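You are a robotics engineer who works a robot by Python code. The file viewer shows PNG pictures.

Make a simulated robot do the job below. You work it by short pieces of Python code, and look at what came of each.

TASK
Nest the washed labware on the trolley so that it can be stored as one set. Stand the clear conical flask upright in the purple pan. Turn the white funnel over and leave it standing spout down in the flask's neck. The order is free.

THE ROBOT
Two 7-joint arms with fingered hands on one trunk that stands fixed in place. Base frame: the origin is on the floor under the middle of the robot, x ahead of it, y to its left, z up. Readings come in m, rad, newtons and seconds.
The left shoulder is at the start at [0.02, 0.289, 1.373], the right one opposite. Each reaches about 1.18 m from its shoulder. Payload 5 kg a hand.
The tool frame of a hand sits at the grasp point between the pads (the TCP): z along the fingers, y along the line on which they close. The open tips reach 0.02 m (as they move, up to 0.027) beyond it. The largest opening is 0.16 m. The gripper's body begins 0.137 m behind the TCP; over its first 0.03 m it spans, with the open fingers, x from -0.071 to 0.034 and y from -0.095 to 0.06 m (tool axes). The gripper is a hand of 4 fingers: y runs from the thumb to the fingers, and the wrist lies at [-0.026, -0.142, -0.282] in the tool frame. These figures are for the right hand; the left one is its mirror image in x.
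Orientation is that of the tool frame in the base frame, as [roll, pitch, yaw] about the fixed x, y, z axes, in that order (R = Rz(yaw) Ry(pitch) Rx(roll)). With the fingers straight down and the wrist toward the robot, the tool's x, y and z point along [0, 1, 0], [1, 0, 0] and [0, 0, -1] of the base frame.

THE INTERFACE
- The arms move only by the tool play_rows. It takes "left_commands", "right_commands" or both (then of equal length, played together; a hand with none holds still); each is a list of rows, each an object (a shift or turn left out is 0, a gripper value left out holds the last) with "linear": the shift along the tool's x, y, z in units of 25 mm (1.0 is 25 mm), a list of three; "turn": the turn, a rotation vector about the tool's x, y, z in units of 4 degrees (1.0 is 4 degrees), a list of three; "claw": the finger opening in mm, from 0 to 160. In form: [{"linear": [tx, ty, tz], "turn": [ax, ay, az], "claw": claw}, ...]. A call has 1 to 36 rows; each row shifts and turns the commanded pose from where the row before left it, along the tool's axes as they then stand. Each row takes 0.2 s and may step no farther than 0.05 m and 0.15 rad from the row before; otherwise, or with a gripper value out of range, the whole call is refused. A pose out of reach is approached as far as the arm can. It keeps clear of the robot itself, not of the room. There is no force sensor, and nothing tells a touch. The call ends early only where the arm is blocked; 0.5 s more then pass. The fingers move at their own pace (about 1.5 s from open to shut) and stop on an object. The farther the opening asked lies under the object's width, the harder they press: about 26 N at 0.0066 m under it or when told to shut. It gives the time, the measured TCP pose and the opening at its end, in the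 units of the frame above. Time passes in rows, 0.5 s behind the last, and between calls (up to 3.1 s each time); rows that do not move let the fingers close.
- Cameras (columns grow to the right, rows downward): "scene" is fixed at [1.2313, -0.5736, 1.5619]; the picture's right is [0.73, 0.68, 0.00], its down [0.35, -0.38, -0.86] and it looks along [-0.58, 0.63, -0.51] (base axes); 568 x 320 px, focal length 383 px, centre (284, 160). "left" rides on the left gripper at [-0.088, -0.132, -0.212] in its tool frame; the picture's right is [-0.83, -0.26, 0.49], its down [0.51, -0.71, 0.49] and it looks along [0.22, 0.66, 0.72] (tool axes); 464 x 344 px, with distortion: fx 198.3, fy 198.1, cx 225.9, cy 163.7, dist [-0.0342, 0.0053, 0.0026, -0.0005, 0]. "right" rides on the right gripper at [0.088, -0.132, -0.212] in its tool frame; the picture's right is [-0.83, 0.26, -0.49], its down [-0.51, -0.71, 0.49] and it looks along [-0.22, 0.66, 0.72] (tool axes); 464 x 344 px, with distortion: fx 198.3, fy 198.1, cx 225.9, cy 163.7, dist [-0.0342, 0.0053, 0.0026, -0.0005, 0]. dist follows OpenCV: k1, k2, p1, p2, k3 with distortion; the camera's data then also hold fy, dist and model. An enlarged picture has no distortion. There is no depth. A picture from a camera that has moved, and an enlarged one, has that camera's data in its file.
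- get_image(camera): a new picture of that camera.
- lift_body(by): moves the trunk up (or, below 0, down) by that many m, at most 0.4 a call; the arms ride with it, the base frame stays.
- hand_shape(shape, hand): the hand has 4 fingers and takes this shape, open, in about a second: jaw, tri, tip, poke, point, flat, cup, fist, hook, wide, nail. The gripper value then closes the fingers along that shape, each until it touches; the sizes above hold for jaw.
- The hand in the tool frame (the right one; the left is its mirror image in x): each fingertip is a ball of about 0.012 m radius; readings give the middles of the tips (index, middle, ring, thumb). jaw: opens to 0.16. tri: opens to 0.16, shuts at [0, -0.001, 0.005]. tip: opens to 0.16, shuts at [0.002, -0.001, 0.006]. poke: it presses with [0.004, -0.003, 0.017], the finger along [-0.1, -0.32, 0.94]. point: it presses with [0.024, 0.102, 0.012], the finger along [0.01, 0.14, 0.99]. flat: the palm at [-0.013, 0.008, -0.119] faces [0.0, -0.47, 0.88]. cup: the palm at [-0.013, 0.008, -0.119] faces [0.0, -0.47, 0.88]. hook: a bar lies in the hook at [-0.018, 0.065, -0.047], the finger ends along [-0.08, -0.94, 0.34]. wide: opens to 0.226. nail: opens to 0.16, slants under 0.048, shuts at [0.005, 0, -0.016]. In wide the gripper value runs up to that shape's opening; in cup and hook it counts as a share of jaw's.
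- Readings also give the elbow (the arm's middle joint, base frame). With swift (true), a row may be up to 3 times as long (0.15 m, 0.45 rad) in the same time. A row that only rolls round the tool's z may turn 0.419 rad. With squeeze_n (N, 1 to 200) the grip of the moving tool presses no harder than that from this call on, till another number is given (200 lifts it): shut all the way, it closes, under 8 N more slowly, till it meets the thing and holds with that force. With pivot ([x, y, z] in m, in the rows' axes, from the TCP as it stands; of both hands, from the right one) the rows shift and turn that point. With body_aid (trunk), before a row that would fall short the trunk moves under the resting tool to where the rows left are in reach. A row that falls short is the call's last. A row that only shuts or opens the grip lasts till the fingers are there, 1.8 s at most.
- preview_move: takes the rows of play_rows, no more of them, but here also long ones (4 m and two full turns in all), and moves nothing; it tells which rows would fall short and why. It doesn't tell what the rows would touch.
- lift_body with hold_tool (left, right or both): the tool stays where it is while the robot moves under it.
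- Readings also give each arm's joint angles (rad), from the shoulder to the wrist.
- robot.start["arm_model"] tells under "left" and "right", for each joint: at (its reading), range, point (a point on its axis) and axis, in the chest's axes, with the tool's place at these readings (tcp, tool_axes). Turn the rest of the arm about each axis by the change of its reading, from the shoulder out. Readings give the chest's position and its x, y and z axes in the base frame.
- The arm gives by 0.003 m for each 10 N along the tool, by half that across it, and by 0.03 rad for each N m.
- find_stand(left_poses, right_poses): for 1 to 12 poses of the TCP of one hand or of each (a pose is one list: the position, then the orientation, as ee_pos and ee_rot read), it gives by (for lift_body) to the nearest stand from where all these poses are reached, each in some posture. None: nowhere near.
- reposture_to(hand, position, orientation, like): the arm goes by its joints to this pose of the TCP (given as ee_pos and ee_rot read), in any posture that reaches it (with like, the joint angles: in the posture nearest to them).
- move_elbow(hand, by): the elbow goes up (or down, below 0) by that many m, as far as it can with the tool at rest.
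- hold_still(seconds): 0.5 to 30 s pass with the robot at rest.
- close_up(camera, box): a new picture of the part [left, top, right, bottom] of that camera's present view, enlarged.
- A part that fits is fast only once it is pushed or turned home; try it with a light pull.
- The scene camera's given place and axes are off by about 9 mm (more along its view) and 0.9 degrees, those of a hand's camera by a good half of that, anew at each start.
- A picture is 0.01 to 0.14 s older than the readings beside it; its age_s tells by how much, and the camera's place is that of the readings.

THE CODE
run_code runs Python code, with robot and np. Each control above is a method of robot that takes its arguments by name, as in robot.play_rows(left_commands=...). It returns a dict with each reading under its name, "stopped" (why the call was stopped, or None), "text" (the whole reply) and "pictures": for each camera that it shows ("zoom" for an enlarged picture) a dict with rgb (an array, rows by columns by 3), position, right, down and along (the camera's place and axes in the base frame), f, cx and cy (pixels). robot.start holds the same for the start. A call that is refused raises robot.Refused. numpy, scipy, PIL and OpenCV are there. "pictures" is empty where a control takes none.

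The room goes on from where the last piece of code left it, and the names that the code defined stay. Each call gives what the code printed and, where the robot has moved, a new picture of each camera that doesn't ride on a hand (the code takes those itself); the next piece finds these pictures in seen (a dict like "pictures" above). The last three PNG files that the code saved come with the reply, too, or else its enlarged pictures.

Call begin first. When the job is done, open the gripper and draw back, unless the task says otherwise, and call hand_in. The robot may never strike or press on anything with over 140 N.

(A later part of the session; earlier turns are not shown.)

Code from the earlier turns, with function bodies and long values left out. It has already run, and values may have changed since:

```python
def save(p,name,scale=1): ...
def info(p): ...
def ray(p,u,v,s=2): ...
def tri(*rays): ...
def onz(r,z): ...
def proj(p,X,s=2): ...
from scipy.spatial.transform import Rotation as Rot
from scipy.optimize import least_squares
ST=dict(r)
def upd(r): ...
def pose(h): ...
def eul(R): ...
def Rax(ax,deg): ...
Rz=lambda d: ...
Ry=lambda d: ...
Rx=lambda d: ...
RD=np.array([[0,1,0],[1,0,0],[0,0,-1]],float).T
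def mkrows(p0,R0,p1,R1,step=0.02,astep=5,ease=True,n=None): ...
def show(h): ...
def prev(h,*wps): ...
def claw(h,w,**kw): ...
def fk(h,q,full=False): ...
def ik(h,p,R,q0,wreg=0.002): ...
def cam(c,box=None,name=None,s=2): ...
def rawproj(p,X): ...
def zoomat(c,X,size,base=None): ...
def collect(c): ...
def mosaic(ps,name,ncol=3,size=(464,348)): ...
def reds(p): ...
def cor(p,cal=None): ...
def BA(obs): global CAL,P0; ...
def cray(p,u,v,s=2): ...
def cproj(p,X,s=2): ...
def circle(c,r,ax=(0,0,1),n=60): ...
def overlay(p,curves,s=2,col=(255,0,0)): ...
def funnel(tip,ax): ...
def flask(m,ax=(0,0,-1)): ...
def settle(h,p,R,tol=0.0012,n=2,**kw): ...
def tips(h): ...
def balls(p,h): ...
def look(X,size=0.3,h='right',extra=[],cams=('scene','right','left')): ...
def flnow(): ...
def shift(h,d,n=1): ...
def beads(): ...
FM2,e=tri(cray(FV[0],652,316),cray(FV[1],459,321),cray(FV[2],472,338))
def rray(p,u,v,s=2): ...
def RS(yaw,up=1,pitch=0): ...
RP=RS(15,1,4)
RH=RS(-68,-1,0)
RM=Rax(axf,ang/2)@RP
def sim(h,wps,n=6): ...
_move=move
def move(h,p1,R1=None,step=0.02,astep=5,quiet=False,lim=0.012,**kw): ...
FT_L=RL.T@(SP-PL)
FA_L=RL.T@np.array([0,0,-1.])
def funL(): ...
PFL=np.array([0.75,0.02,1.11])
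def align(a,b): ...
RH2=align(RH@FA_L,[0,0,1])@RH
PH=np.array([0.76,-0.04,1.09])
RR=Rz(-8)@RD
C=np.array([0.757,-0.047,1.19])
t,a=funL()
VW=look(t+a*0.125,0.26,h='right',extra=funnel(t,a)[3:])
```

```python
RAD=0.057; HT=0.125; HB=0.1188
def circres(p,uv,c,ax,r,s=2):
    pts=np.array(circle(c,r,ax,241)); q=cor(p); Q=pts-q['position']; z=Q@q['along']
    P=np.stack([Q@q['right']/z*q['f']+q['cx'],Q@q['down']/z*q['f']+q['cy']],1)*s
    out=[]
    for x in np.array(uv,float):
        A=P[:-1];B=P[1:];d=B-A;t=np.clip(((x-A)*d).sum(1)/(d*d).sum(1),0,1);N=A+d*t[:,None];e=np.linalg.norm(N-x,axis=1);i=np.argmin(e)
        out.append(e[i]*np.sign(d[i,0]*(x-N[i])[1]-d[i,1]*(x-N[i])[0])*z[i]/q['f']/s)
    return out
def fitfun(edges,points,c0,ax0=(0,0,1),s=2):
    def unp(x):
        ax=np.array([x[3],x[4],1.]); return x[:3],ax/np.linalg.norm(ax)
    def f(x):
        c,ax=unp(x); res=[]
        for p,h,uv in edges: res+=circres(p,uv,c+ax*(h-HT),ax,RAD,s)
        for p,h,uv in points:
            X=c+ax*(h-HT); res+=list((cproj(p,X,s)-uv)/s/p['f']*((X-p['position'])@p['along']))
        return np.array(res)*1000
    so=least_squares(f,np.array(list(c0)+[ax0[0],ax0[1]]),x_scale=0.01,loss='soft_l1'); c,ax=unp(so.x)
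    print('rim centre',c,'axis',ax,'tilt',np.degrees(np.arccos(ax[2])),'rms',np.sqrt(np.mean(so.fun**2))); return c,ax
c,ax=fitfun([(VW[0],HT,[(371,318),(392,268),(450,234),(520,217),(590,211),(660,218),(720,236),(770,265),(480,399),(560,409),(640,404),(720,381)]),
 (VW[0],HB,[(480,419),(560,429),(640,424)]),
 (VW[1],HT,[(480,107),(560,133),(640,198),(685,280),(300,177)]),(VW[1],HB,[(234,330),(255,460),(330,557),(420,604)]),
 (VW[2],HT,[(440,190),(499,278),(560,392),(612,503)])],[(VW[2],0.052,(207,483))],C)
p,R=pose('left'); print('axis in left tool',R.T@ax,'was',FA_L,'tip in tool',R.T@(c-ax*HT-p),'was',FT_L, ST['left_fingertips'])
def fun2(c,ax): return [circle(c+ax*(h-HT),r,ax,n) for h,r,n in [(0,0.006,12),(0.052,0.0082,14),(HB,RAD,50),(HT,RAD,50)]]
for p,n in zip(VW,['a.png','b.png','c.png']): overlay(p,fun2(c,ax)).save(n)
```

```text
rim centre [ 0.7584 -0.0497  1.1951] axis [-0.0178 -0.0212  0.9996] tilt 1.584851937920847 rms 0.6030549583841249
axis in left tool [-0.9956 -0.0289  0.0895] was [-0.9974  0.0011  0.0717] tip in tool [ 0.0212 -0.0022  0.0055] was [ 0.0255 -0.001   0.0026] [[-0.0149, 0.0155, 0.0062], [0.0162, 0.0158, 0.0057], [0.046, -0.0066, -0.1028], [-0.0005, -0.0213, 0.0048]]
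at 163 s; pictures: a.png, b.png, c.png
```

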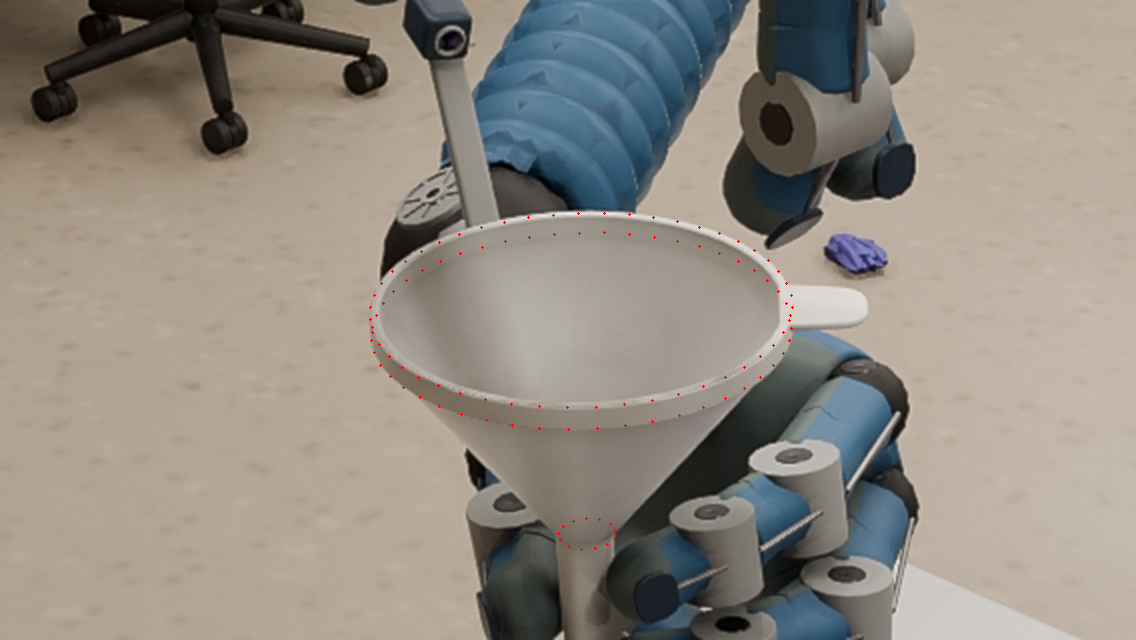

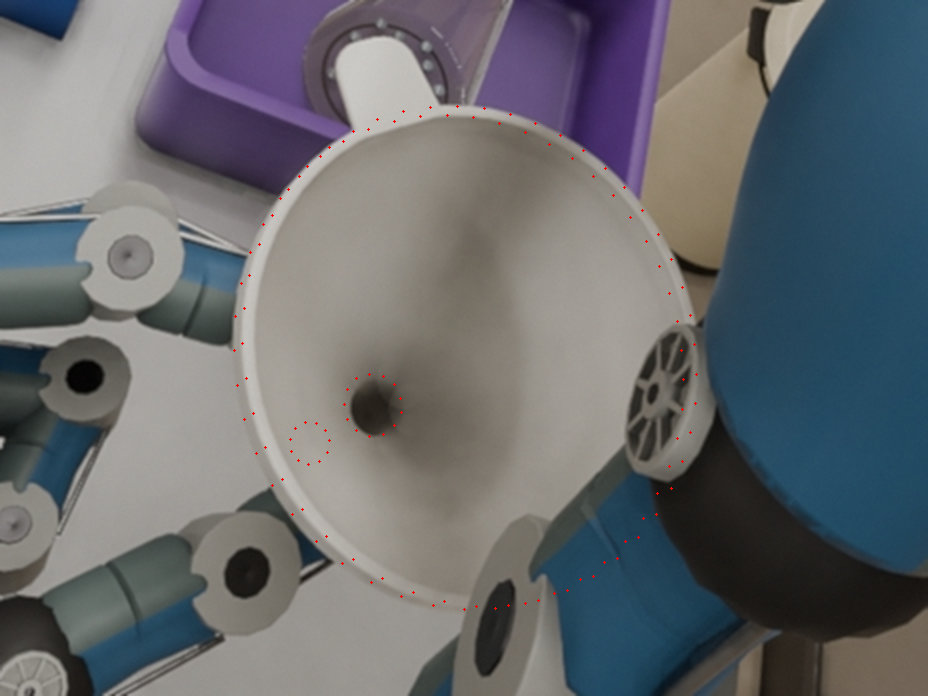

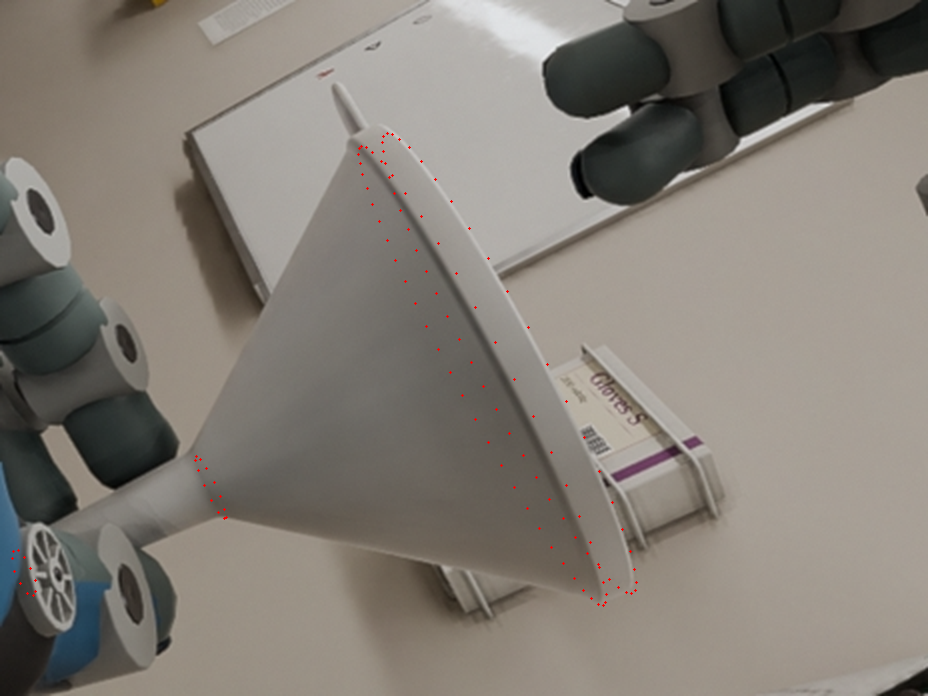

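```python
cp=c+np.array([-0.0003,-0.0015,0.001])
RR2=align([0,0,1],ax)@RR
GR=cp+ax*0.0018
p0,R0_=pose('right')
rows=mkrows(p0,R0_,GR,RR2,step=0.016)
rows[0]['claw']=140
upd(robot.play_rows(right_commands=rows+[{'claw':126}])); show('right'); print(pose('right')[0]-GR)
p,R=pose('right')
if np.linalg.norm(p-GR)>0.0018: _move('right',GR,RR2)
pre=zoomat('left',cp,0.2)
claw('right',0,squeeze_n=7)
upd(robot.play_rows(right_commands=[{},{}])); print(ST['right_width'],ST['right_fingertips'],ST['left_width'],ST['left_fingertips']); show('right')
VW=look(cp-[0,0,0.02],0.24,h='right',extra=fun2(cp,ax)[2:]);
```

```text
right pos [ 0.7575 -0.0541  1.1986] z [ 0.0182  0.0106 -0.9998] y [ 0.9905 -0.1366  0.0166] w 0.1261 q [2.485, 0.009, 0.532, 1.676, -1.293, -0.614, 1.491] elbow [0.317, -0.2768, 1.7089]
[-0.0006 -0.0028  0.0007]
right pos [ 0.758  -0.0504  1.1983] z [ 0.0187  0.0216 -0.9996] y [ 0.9905 -0.1367  0.0156] w 0.1261 q [2.482, 0.01, 0.534, 1.67, -1.29, -0.611, 1.491] elbow [0.3175, -0.2731, 1.7049]
  err [-0.0001  0.0009  0.0004] [ 0.0238 -0.0567  0.151 ]
right width 0.1065 [[0.0151, 0.0641, 0.0067], [-0.015, 0.0636, 0.0062], [-0.0448, -0.0109, -0.0935], [0.0002, -0.0682, 0.0043]] None
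0.1048 [[0.0171, 0.0627, 0.0064], [-0.0148, 0.0633, 0.0058], [-0.0446, -0.008, -0.1019], [0.0001, -0.0684, 0.0048]] 0.0105 [[-0.0154, 0.0167, 0.0054], [0.0148, 0.0175, 0.0061], [0.046, -0.0066, -0.1028], [-0.0004, -0.0195, 0.0054]]
right pos [ 0.7585 -0.0505  1.1986] z [ 0.0246  0.0257 -0.9994] y [ 0.9889 -0.1468  0.0206] w 0.1048 q [2.485, 0.005, 0.529, 1.676, -1.295, -0.604, 1.511] elbow [0.3143, -0.274, 1.7069]
at 169 s; pictures: scene, a.png, b.png, c.png
```

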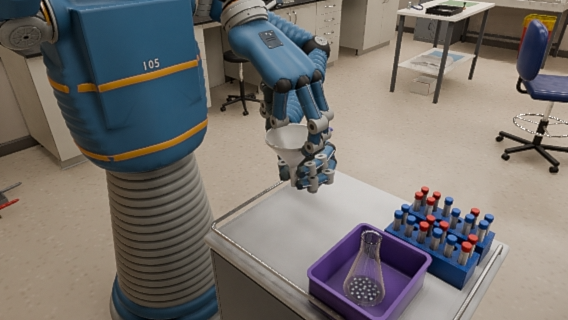

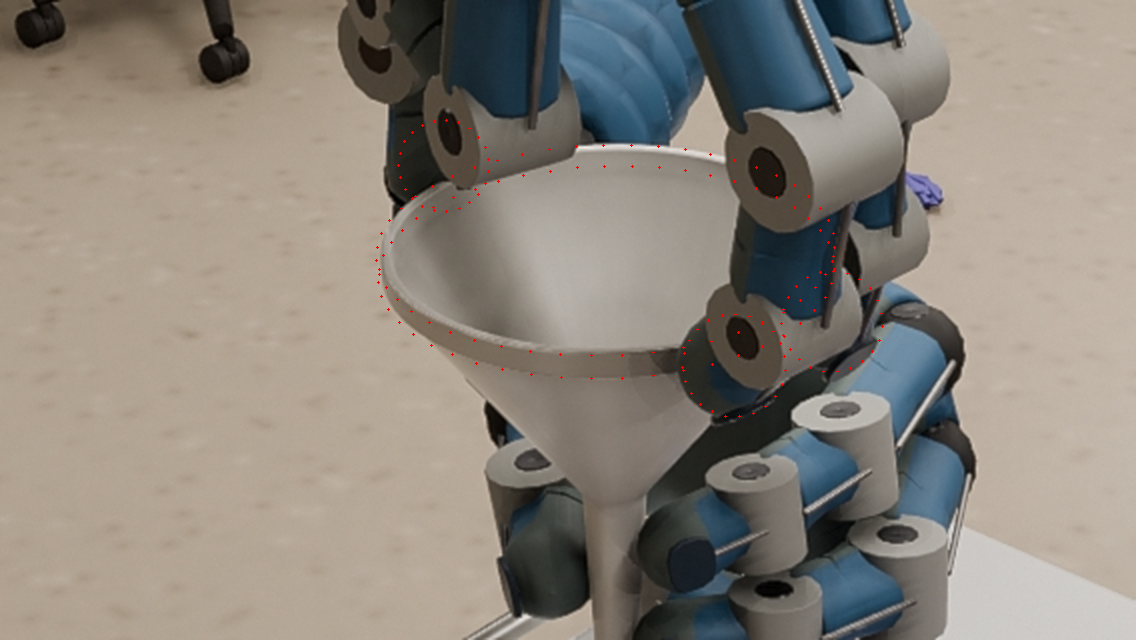

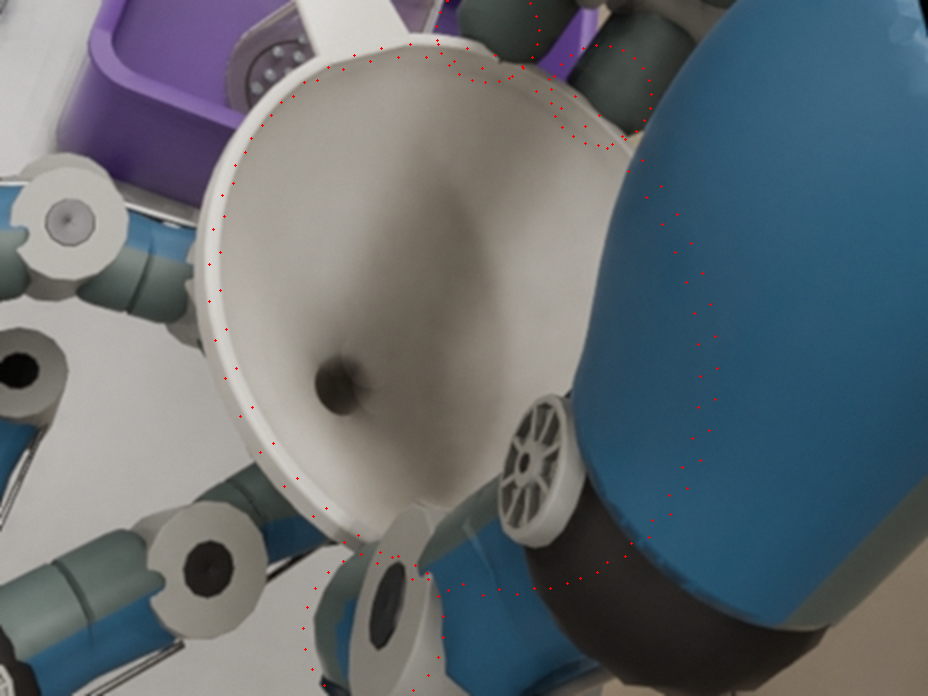

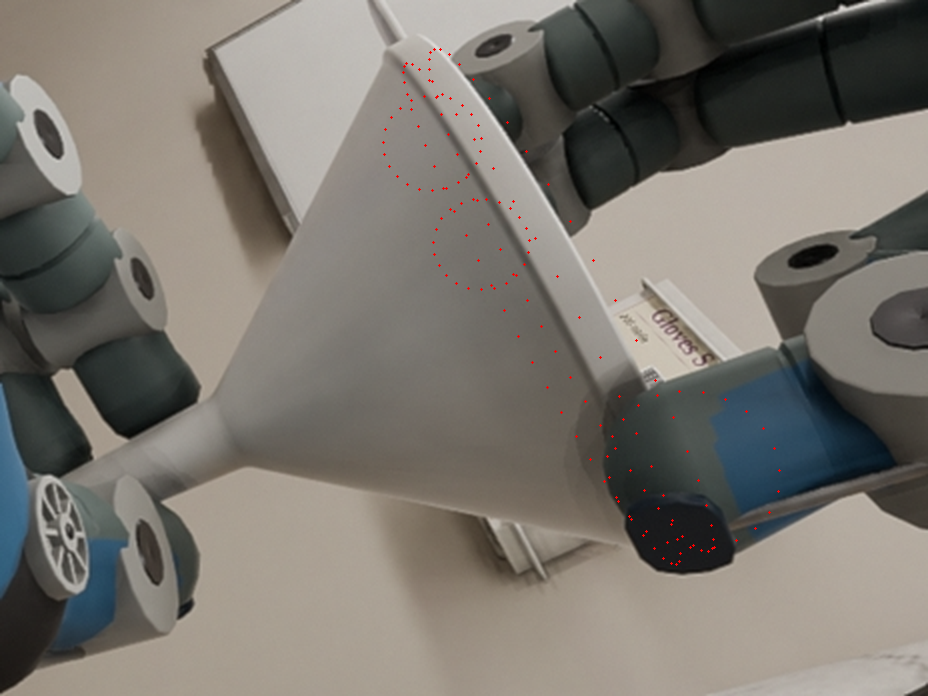

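```python
c,ax=fitfun([(VW[0],HT,[(383,255),(395,213),(620,145),(700,153),(480,335),(540,347),(600,351),(660,350)]),
 (VW[0],HB,[(500,366),(560,375),(620,377)]),
 (VW[1],HT,[(440,34),(290,72),(250,110),(610,122)]),(VW[1],HB,[(196,260),(210,370),(260,460),(330,535)]),
 (VW[2],HT,[(450,65),(500,132),(560,228),(610,320)])],[(VW[2],0.052,(232,430))],cp,ax)
p,R=pose('right'); print('rim top centre in right tool',R.T@(c-p),'axis',R.T@ax)
for t in tips('right'):
    d=t-c; h=d@ax; print('tip height over rim top',round(h,4),'radial',round(np.linalg.norm(d-h*ax),4))
for p,n in zip(VW,['a.png','b.png','c.png']): overlay(p,fun2(c,ax)).save(n)
```

```text
rim centre [ 0.7595 -0.0485  1.1953] axis [-0.0283 -0.0064  0.9996] tilt 1.6640448021978869 rms 0.7955563050580585
rim top centre in right tool [0.0021 0.0006 0.0034] axis [ 0.0186 -0.0065 -0.9998]
tip height over rim top -0.0032 radial 0.0639
tip height over rim top -0.0032 radial 0.0649
tip height over rim top 0.1044 radial 0.0493
tip height over rim top -0.001 radial 0.0691
at 169 s; pictures: a.png, b.png, c.png
```

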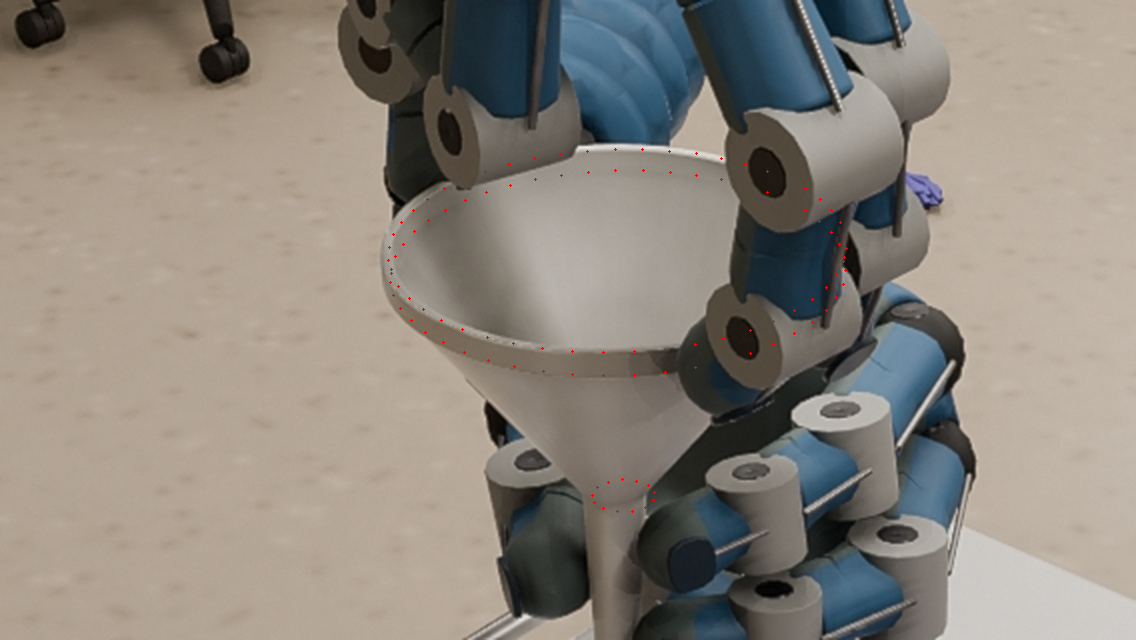

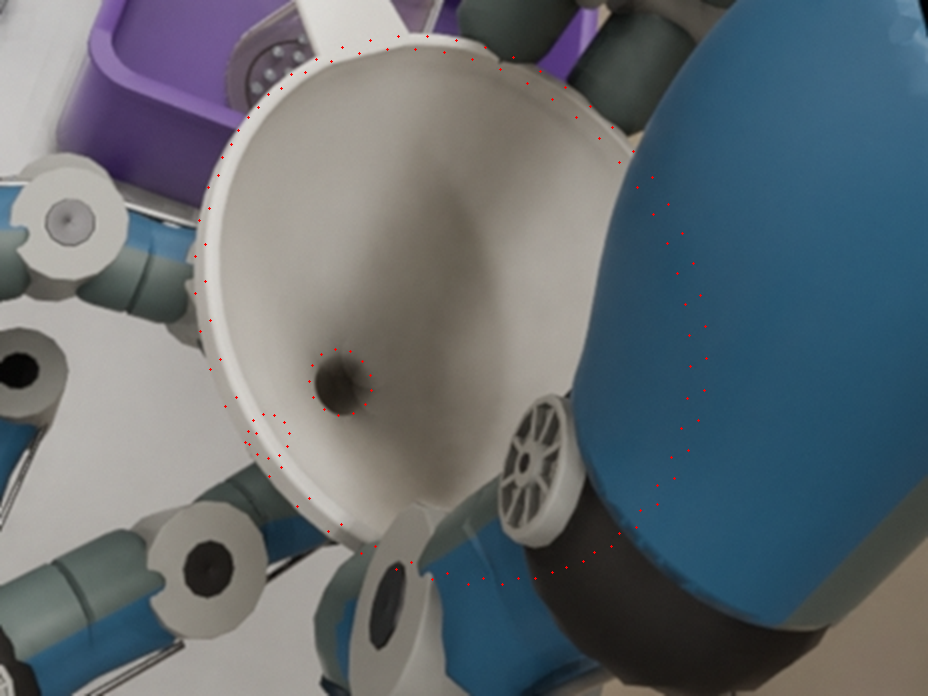

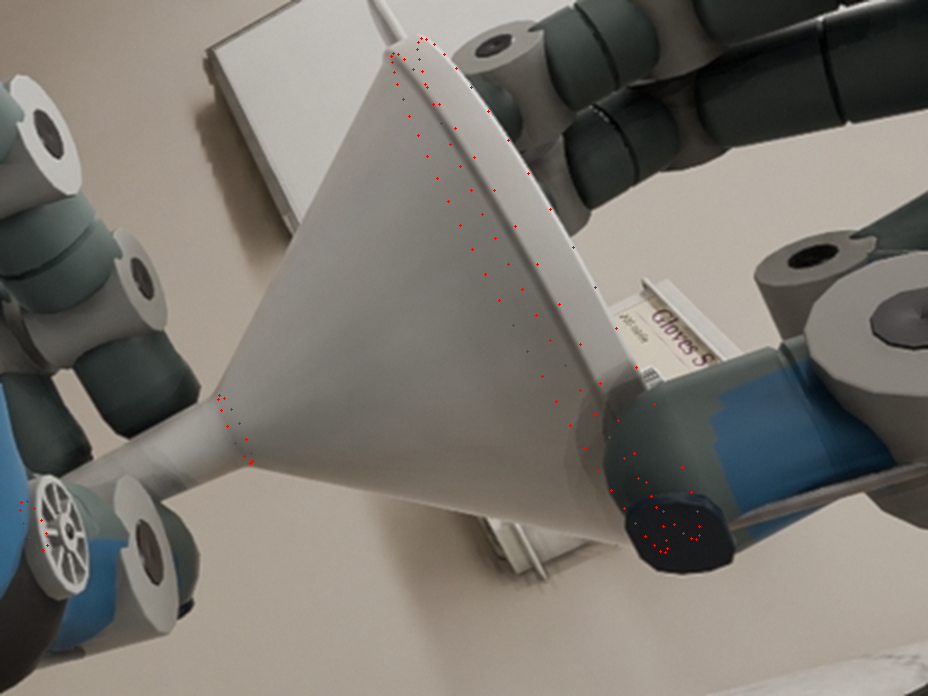

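```python
upd(robot.play_rows(right_commands=[{'claw':122}]))
p,R=pose('right')
tg=c+R@np.array([-0.0005,0.0012,-0.0006]); print(tg-p)
_move('right',tg,RR2)
claw('right',0,squeeze_n=7)
upd(robot.play_rows(right_commands=[{},{}])); print(ST['right_width'],ST['right_fingertips'],ST['left_width'],ST['left_fingertips']); show('right')
for t in tips('right'):
    d=t-c; h=d@ax; print('tip height over rim top',round(h,4),'radial',round(np.linalg.norm(d-h*ax),4))
VW=look(c-[0,0,0.02],0.24,h='right',extra=fun2(c,ax)[2:]);
```

```text
[ 0.0023  0.0012 -0.0028]
right pos [ 0.7622 -0.0496  1.1948] z [ 0.0125  0.0205 -0.9997] y [ 0.9904 -0.1376  0.0096] w 0.1204 q [2.471, 0.007, 0.536, 1.658, -1.281, -0.616, 1.482] elbow [0.3201, -0.2748, 1.6998]
  err [ 0.0016 -0.0005 -0.0011] [-0.0422  0.2995  0.1016]
right width 0.1086 [[0.0149, 0.0657, 0.0067], [-0.0138, 0.0662, 0.0057], [-0.0456, -0.0114, -0.0943], [0.0002, -0.0679, 0.0045]] None
0.1075 [[0.0149, 0.0657, 0.0067], [-0.0151, 0.0648, 0.0063], [-0.0452, -0.0084, -0.1034], [0.0002, -0.0679, 0.0045]] 0.0105 [[-0.0154, 0.0167, 0.0054], [0.0152, 0.0159, 0.0064], [0.046, -0.0066, -0.1028], [-0.0004, -0.0195, 0.0054]]
right pos [ 0.7612 -0.05    1.1956] z [ 0.0145  0.0202 -0.9997] y [ 0.9906 -0.1366  0.0116] w 0.1075 q [2.473, 0.007, 0.536, 1.66, -1.283, -0.614, 1.484] elbow [0.3201, -0.2748, 1.6998]
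tip height over rim top -0.0073 radial 0.0689
tip height over rim top -0.0072 radial 0.0686
tip height over rim top 0.1032 radial 0.048
tip height over rim top -0.0032 radial 0.0661
at 173 s; pictures: scene, a.png, b.png, c.png
```

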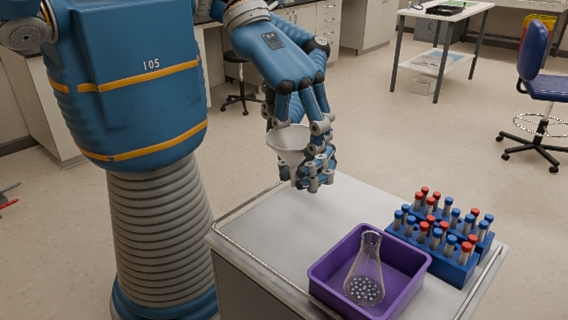

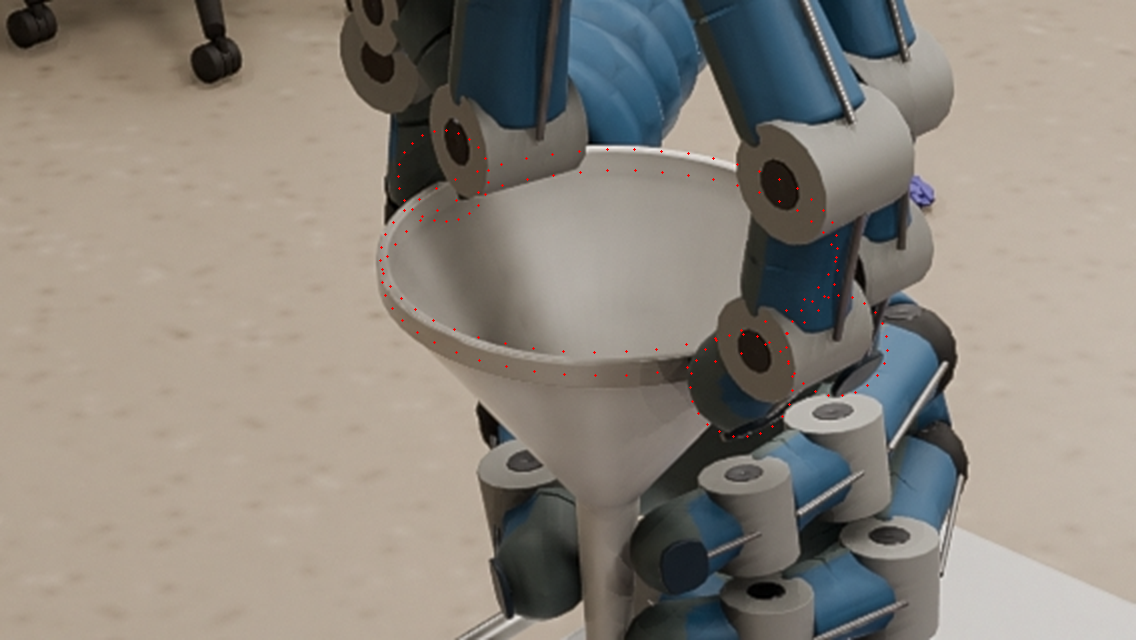

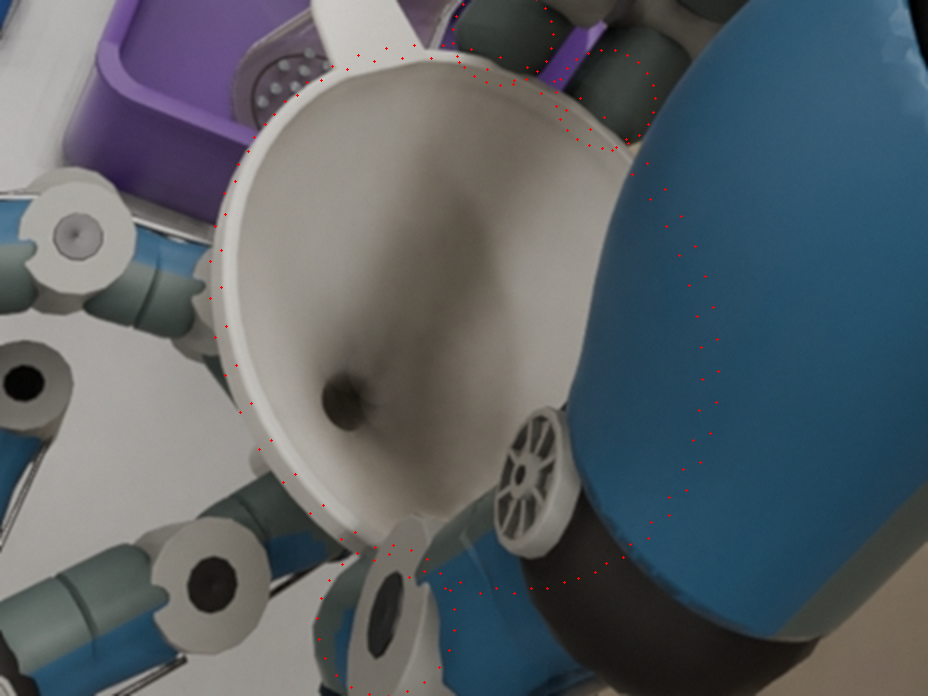

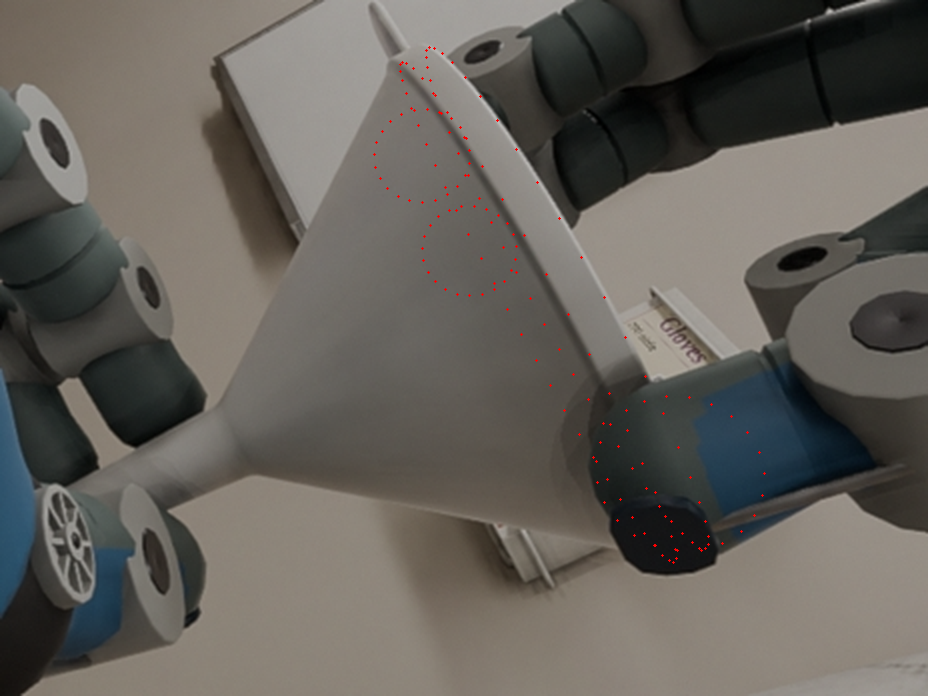

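```python
claw('left',22)
print('right',ST['right_width'],ST['right_fingertips'])
chk=zoomat('scene',c-[0,0,0.06],0.32); overlay(chk,fun2(c,ax)).save('a.png')
if 0.100<ST['right_width']<0.113:
    claw('left',60)
    p,R=pose('left')
    move('left',p-R[:,2]*0.12+[0,0,-0.005],R,step=0.02)
    print('right',ST['right_width'],ST['right_fingertips'])
    VW=look(c-[0,0,0.06],0.3,h='right',extra=fun2(c,ax))
```

```text
left width 0.0206 [[-0.0149, 0.023, 0.0077], [0.0142, 0.0235, 0.0059], [0.0447, -0.0113, -0.0865], [-0.0002, -0.0251, 0.0054]] None
right 0.1062 [[0.0159, 0.0638, 0.0069], [-0.0151, 0.0648, 0.0063], [-0.0447, -0.0072, -0.1033], [0.0001, -0.0669, 0.0052]]
left width 0.0574 [[-0.0162, 0.0417, 0.0065], [0.0154, 0.0419, 0.0058], [0.0447, -0.0113, -0.0865], [0.0002, -0.0427, 0.006]] None
left pos [0.713  0.0679 1.0775] z [ 0.3734 -0.9251  0.0686] y [0.9272 0.3746 0.0043] w 0.057 q [1.026, 0.864, 1.452, 1.894, -1.089, 0.742, 0.686] elbow [0.2926, 0.6042, 1.2004]
  err [-0.0004 -0.0011 -0.0002] [0.1069 0.0421 0.0003]
right 0.1062 [[0.0159, 0.0638, 0.0069], [-0.0151, 0.0648, 0.0063], [-0.0447, -0.0072, -0.1033], [0.0001, -0.0669, 0.0052]]
at 179 s; pictures: scene, a.png, b.png, c.png
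```

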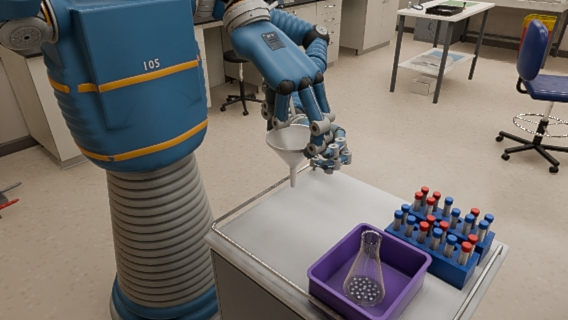

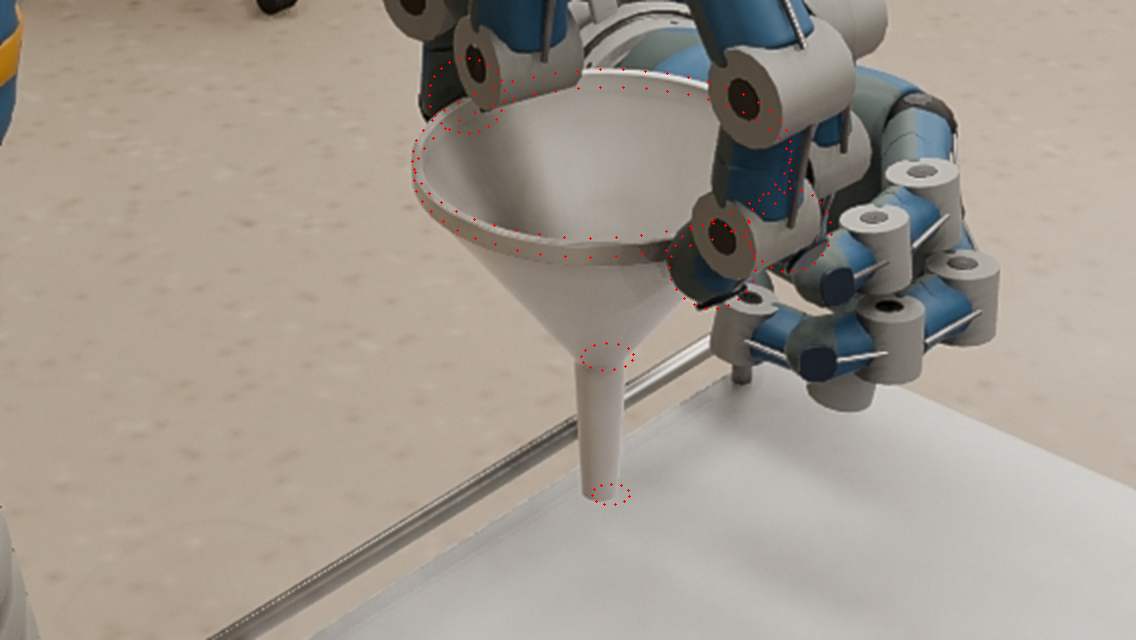

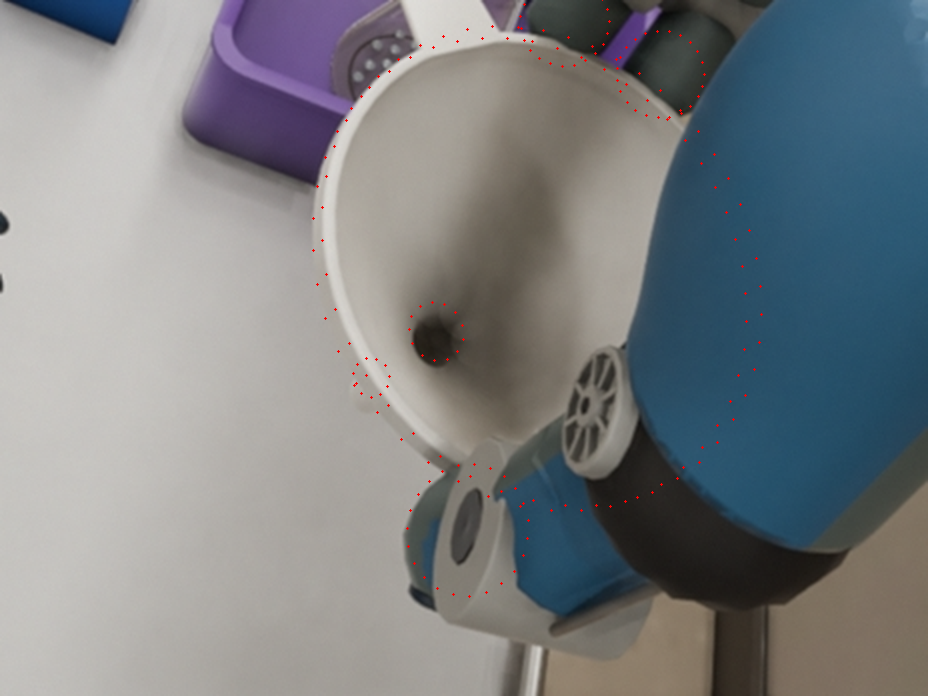

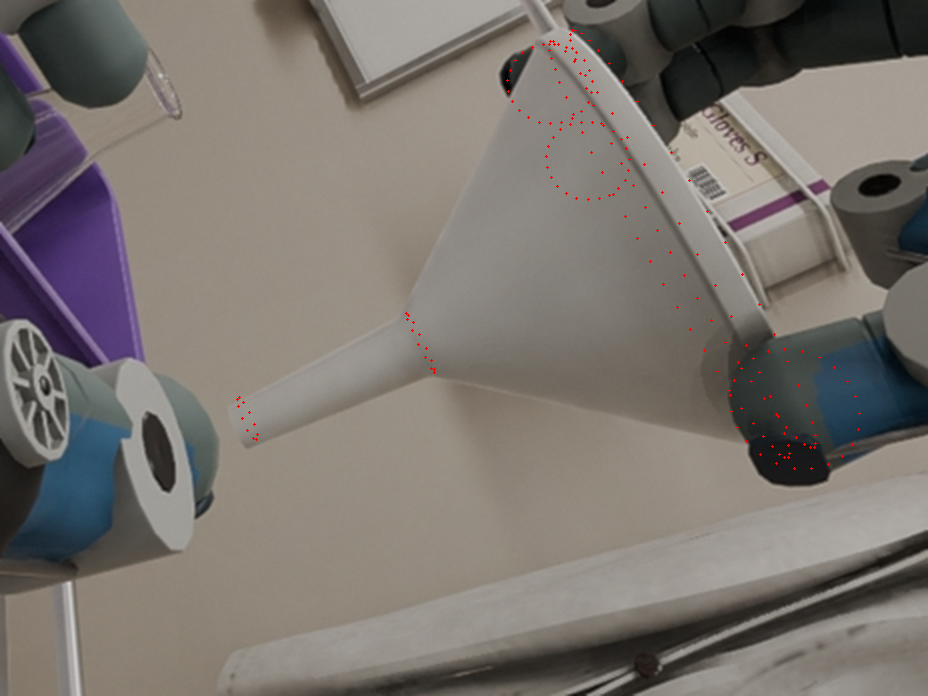

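```python
c,ax=fitfun([(VW[0],HT,[(412,165),(430,120),(600,68),(680,78),(480,222),(540,239),(600,244),(660,242)]),
 (VW[0],HB,[(500,248),(560,263),(620,265)]),
 (VW[1],HT,[(520,33),(380,72),(345,115),(670,110)]),(VW[1],HB,[(313,220),(330,310),(380,400),(430,457)]),
 (VW[2],HT,[(590,45),(650,125),(700,197),(750,290)])],[(VW[2],0.052,(420,344)),(VW[2],0.0,(238,426)),(VW[0],0.0,(600,491))],c,ax)
p,R=pose('right'); FC_R=R.T@(c-p); FA_R=R.T@ax; print(FC_R,FA_R)
def funR():
    p,R=pose('right'); return p+R@FC_R,R@FA_R
RI=Rz(3)@RD; RI=align(RI@FA_R,[0,0,1])@RI; print(RI.T)
def tcp_for_tip(tip,R): return np.array(tip)+R@FA_R*HT-R@FC_R
pl,Rl=pose('left')
move('left',pl-Rl[:,2]*0.04+[0,0,0.0],Rax(Rl[:,1],-8)@Rl if (Rax(Rl[:,1],-8)@Rl)[2,2]<Rl[2,2] else Rax(Rl[:,1],8)@Rl,step=0.02)
hi=tcp_for_tip(FM2+[0,0,0.028],RI); print(hi)
prev('right',([0.80,-0.055,hi[2]+0.005],RI),(hi,RI),(tcp_for_tip(FM2+[0,0,-0.062],RI),RI))
move('right',[0.80,-0.055,hi[2]+0.005],RI,step=0.012,astep=3)
move('right',hi,RI,step=0.014)
print(ST['right_width'],ST['right_fingertips'])
c,ax=funR()
VW=look(FM2+[0,0,0.07],0.30,h='right',extra=fun2(c,ax)+flask(FM2)[:1]);
```

```text
rim centre [ 0.7603 -0.0483  1.1945] axis [ 0.0053 -0.0075  1.    ] tilt 0.5246448536731512 rms 0.7619489278686359
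[ 0.0014 -0.0012  0.0009] [ 0.0153  0.0178 -0.9997]
[[-0.0525  0.9985  0.0153]
 [ 0.9985  0.0522  0.0178]
 [ 0.017   0.0162 -0.9997]]
left pos [0.6998 0.1058 1.0753] z [ 0.3678 -0.9275 -0.0667] y [ 0.9295  0.3688 -0.0028] w 0.057 q [1.117, 0.983, 1.393, 1.993, -0.935, 0.66, 0.532] elbow [0.2688, 0.6393, 1.2426]
  err [0.0017 0.0009 0.0005] [-0.376   0.2877 -0.3575]
[ 0.9751 -0.0731  1.2199]
every row is in reach
right fingertips at the last pose, as now bent (base frame): [[1.038, -0.051, 1.124], [1.041, -0.082, 1.124], [0.969, -0.118, 1.231], [0.908, -0.074, 1.123]]
right pos [ 0.8005 -0.0549  1.2244] z [ 0.0153  0.0239 -0.9996] y [0.9984 0.0538 0.0166] w 0.1079 q [2.398, 0.131, 0.616, 1.536, -1.232, -0.614, 1.121] elbow [0.3443, -0.3275, 1.6792]
  err [ 0.0005  0.0001 -0.0005] [0.4365 0.0949 0.0992]
right pos [ 0.9737 -0.0734  1.2204] z [ 0.0157  0.0179 -0.9997] y [0.9985 0.0529 0.0166] w 0.1068 q [2.0, 0.037, 0.778, 0.747, -1.04, -0.836, 0.567] elbow [0.4375, -0.2797, 1.5338]
  err [-0.0014 -0.0003  0.0005] [0.0933 0.0765 0.0417]
0.1068 [[0.0159, 0.0638, 0.0069], [-0.0151, 0.0648, 0.0063], [-0.0447, -0.0072, -0.1033], [-0.0004, -0.0672, 0.0046]]
at 185 s; pictures: scene, a.png, b.png, c.png
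```

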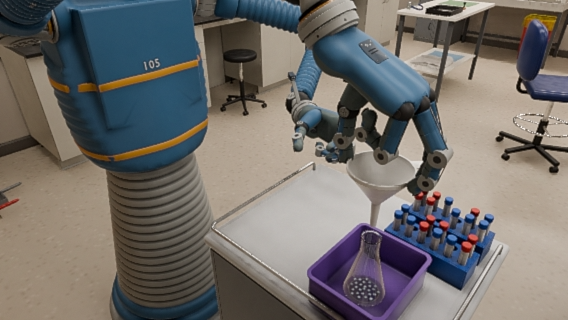

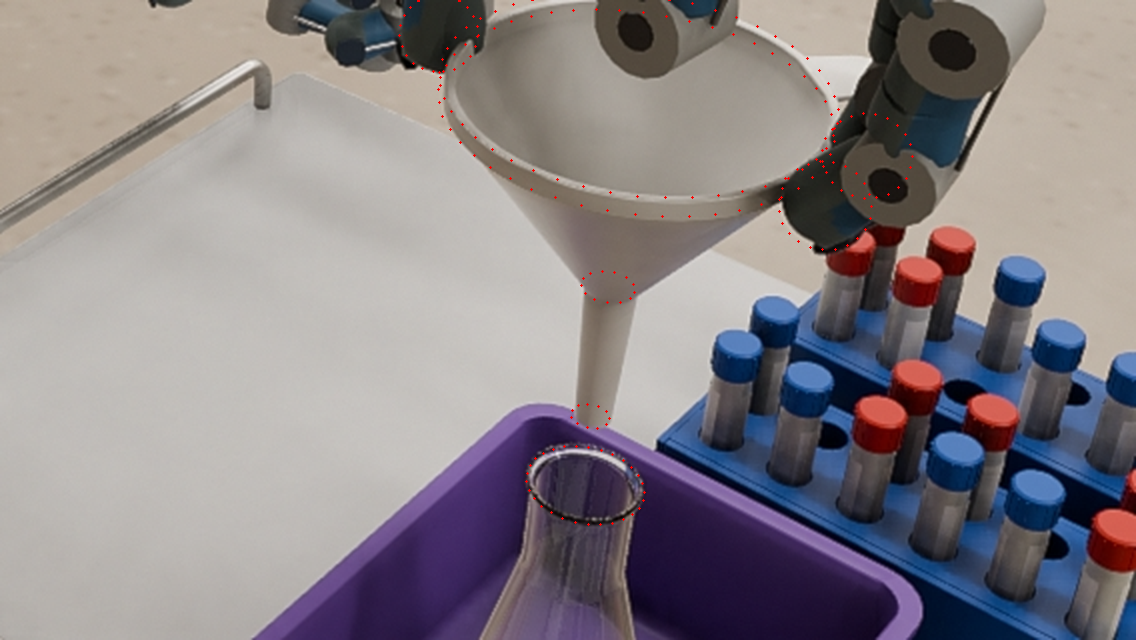

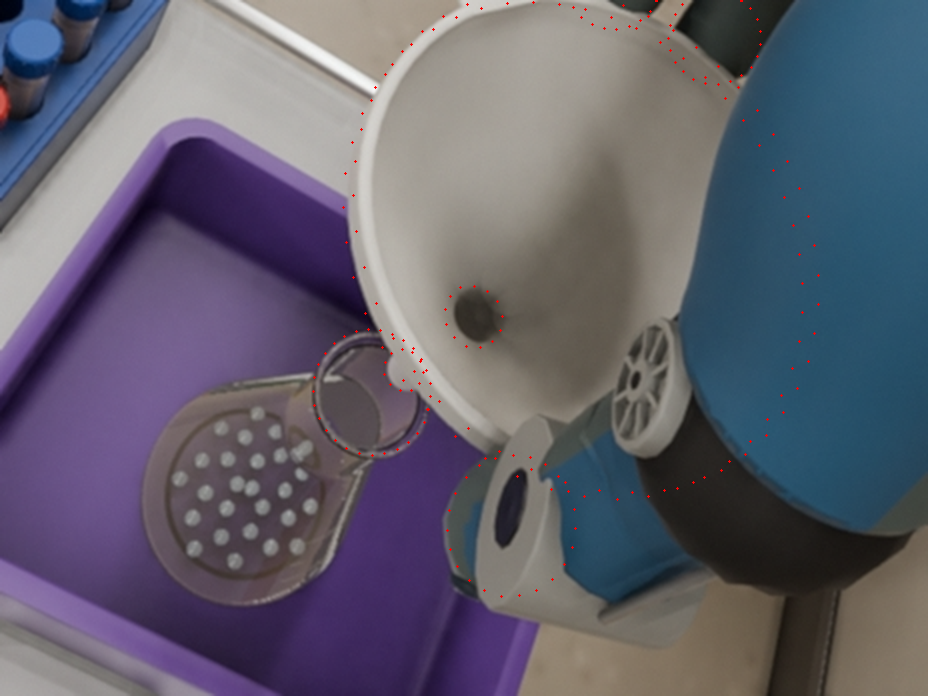

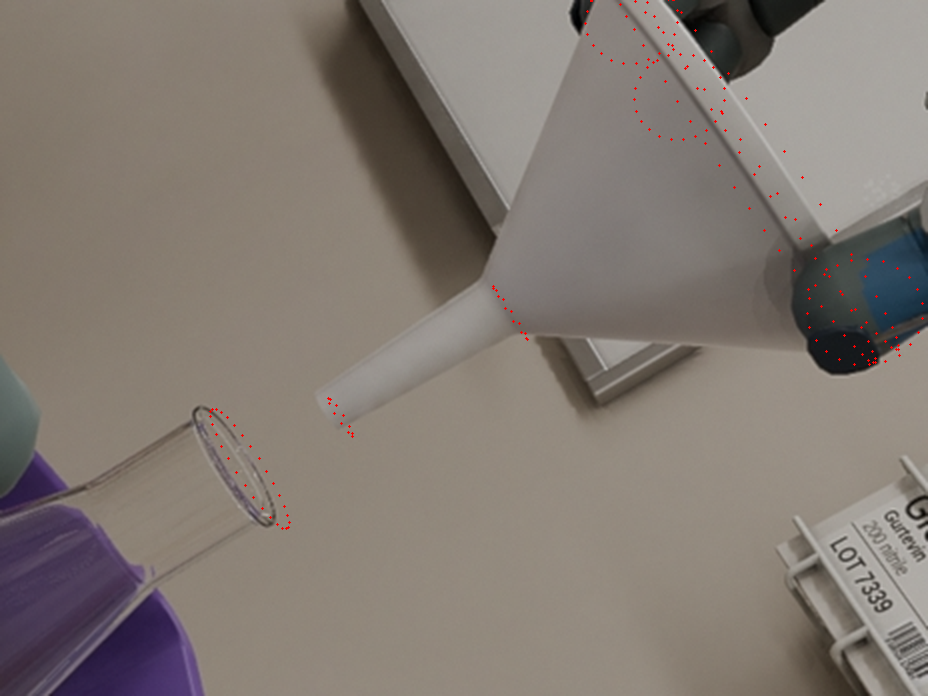

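```python
OFF=np.array([-0.0008,-0.0005,0])
move('right',tcp_for_tip(FM2+OFF+[0,0,-0.005],RI),RI,step=0.008)
move('right',tcp_for_tip(FM2+OFF+[0,0,-0.045],RI),RI,step=0.008)
print(ST['right_width'],ST['right_fingertips'])
c,ax=funR(); print(c-ax*HT-FM2,ax)
VW=look(FM2+[0,0,0.01],0.22,h='right',extra=fun2(c,ax)+flask(FM2)[:1]);
```

```text
right pos [ 0.9752 -0.0724  1.1862] z [ 0.0232  0.0083 -0.9997] y [0.9983 0.054  0.0236] w 0.1068 q [1.979, 0.037, 0.756, 0.778, -1.072, -0.789, 0.607] elbow [0.4377, -0.2833, 1.5213]
  err [ 0.0009  0.0012 -0.0007] [-0.4575 -0.3545  0.0941]
right pos [ 0.975  -0.0726  1.1465] z [ 0.0157  0.0169 -0.9997] y [0.9985 0.0529 0.0166] w 0.1068 q [1.95, 0.038, 0.723, 0.808, -1.075, -0.733, 0.639] elbow [0.4444, -0.2854, 1.5093]
  err [ 0.0007  0.001  -0.0004] [0.036  0.0735 0.0416]
0.1068 [[0.0159, 0.0638, 0.0069], [-0.0151, 0.0648, 0.0063], [-0.0447, -0.0072, -0.1033], [-0.0004, -0.0672, 0.0046]]
[-0.0002  0.0006 -0.0454] [ 0.0013 -0.0006  1.    ]
at 189 s; pictures: scene, a.png, b.png, c.png
```

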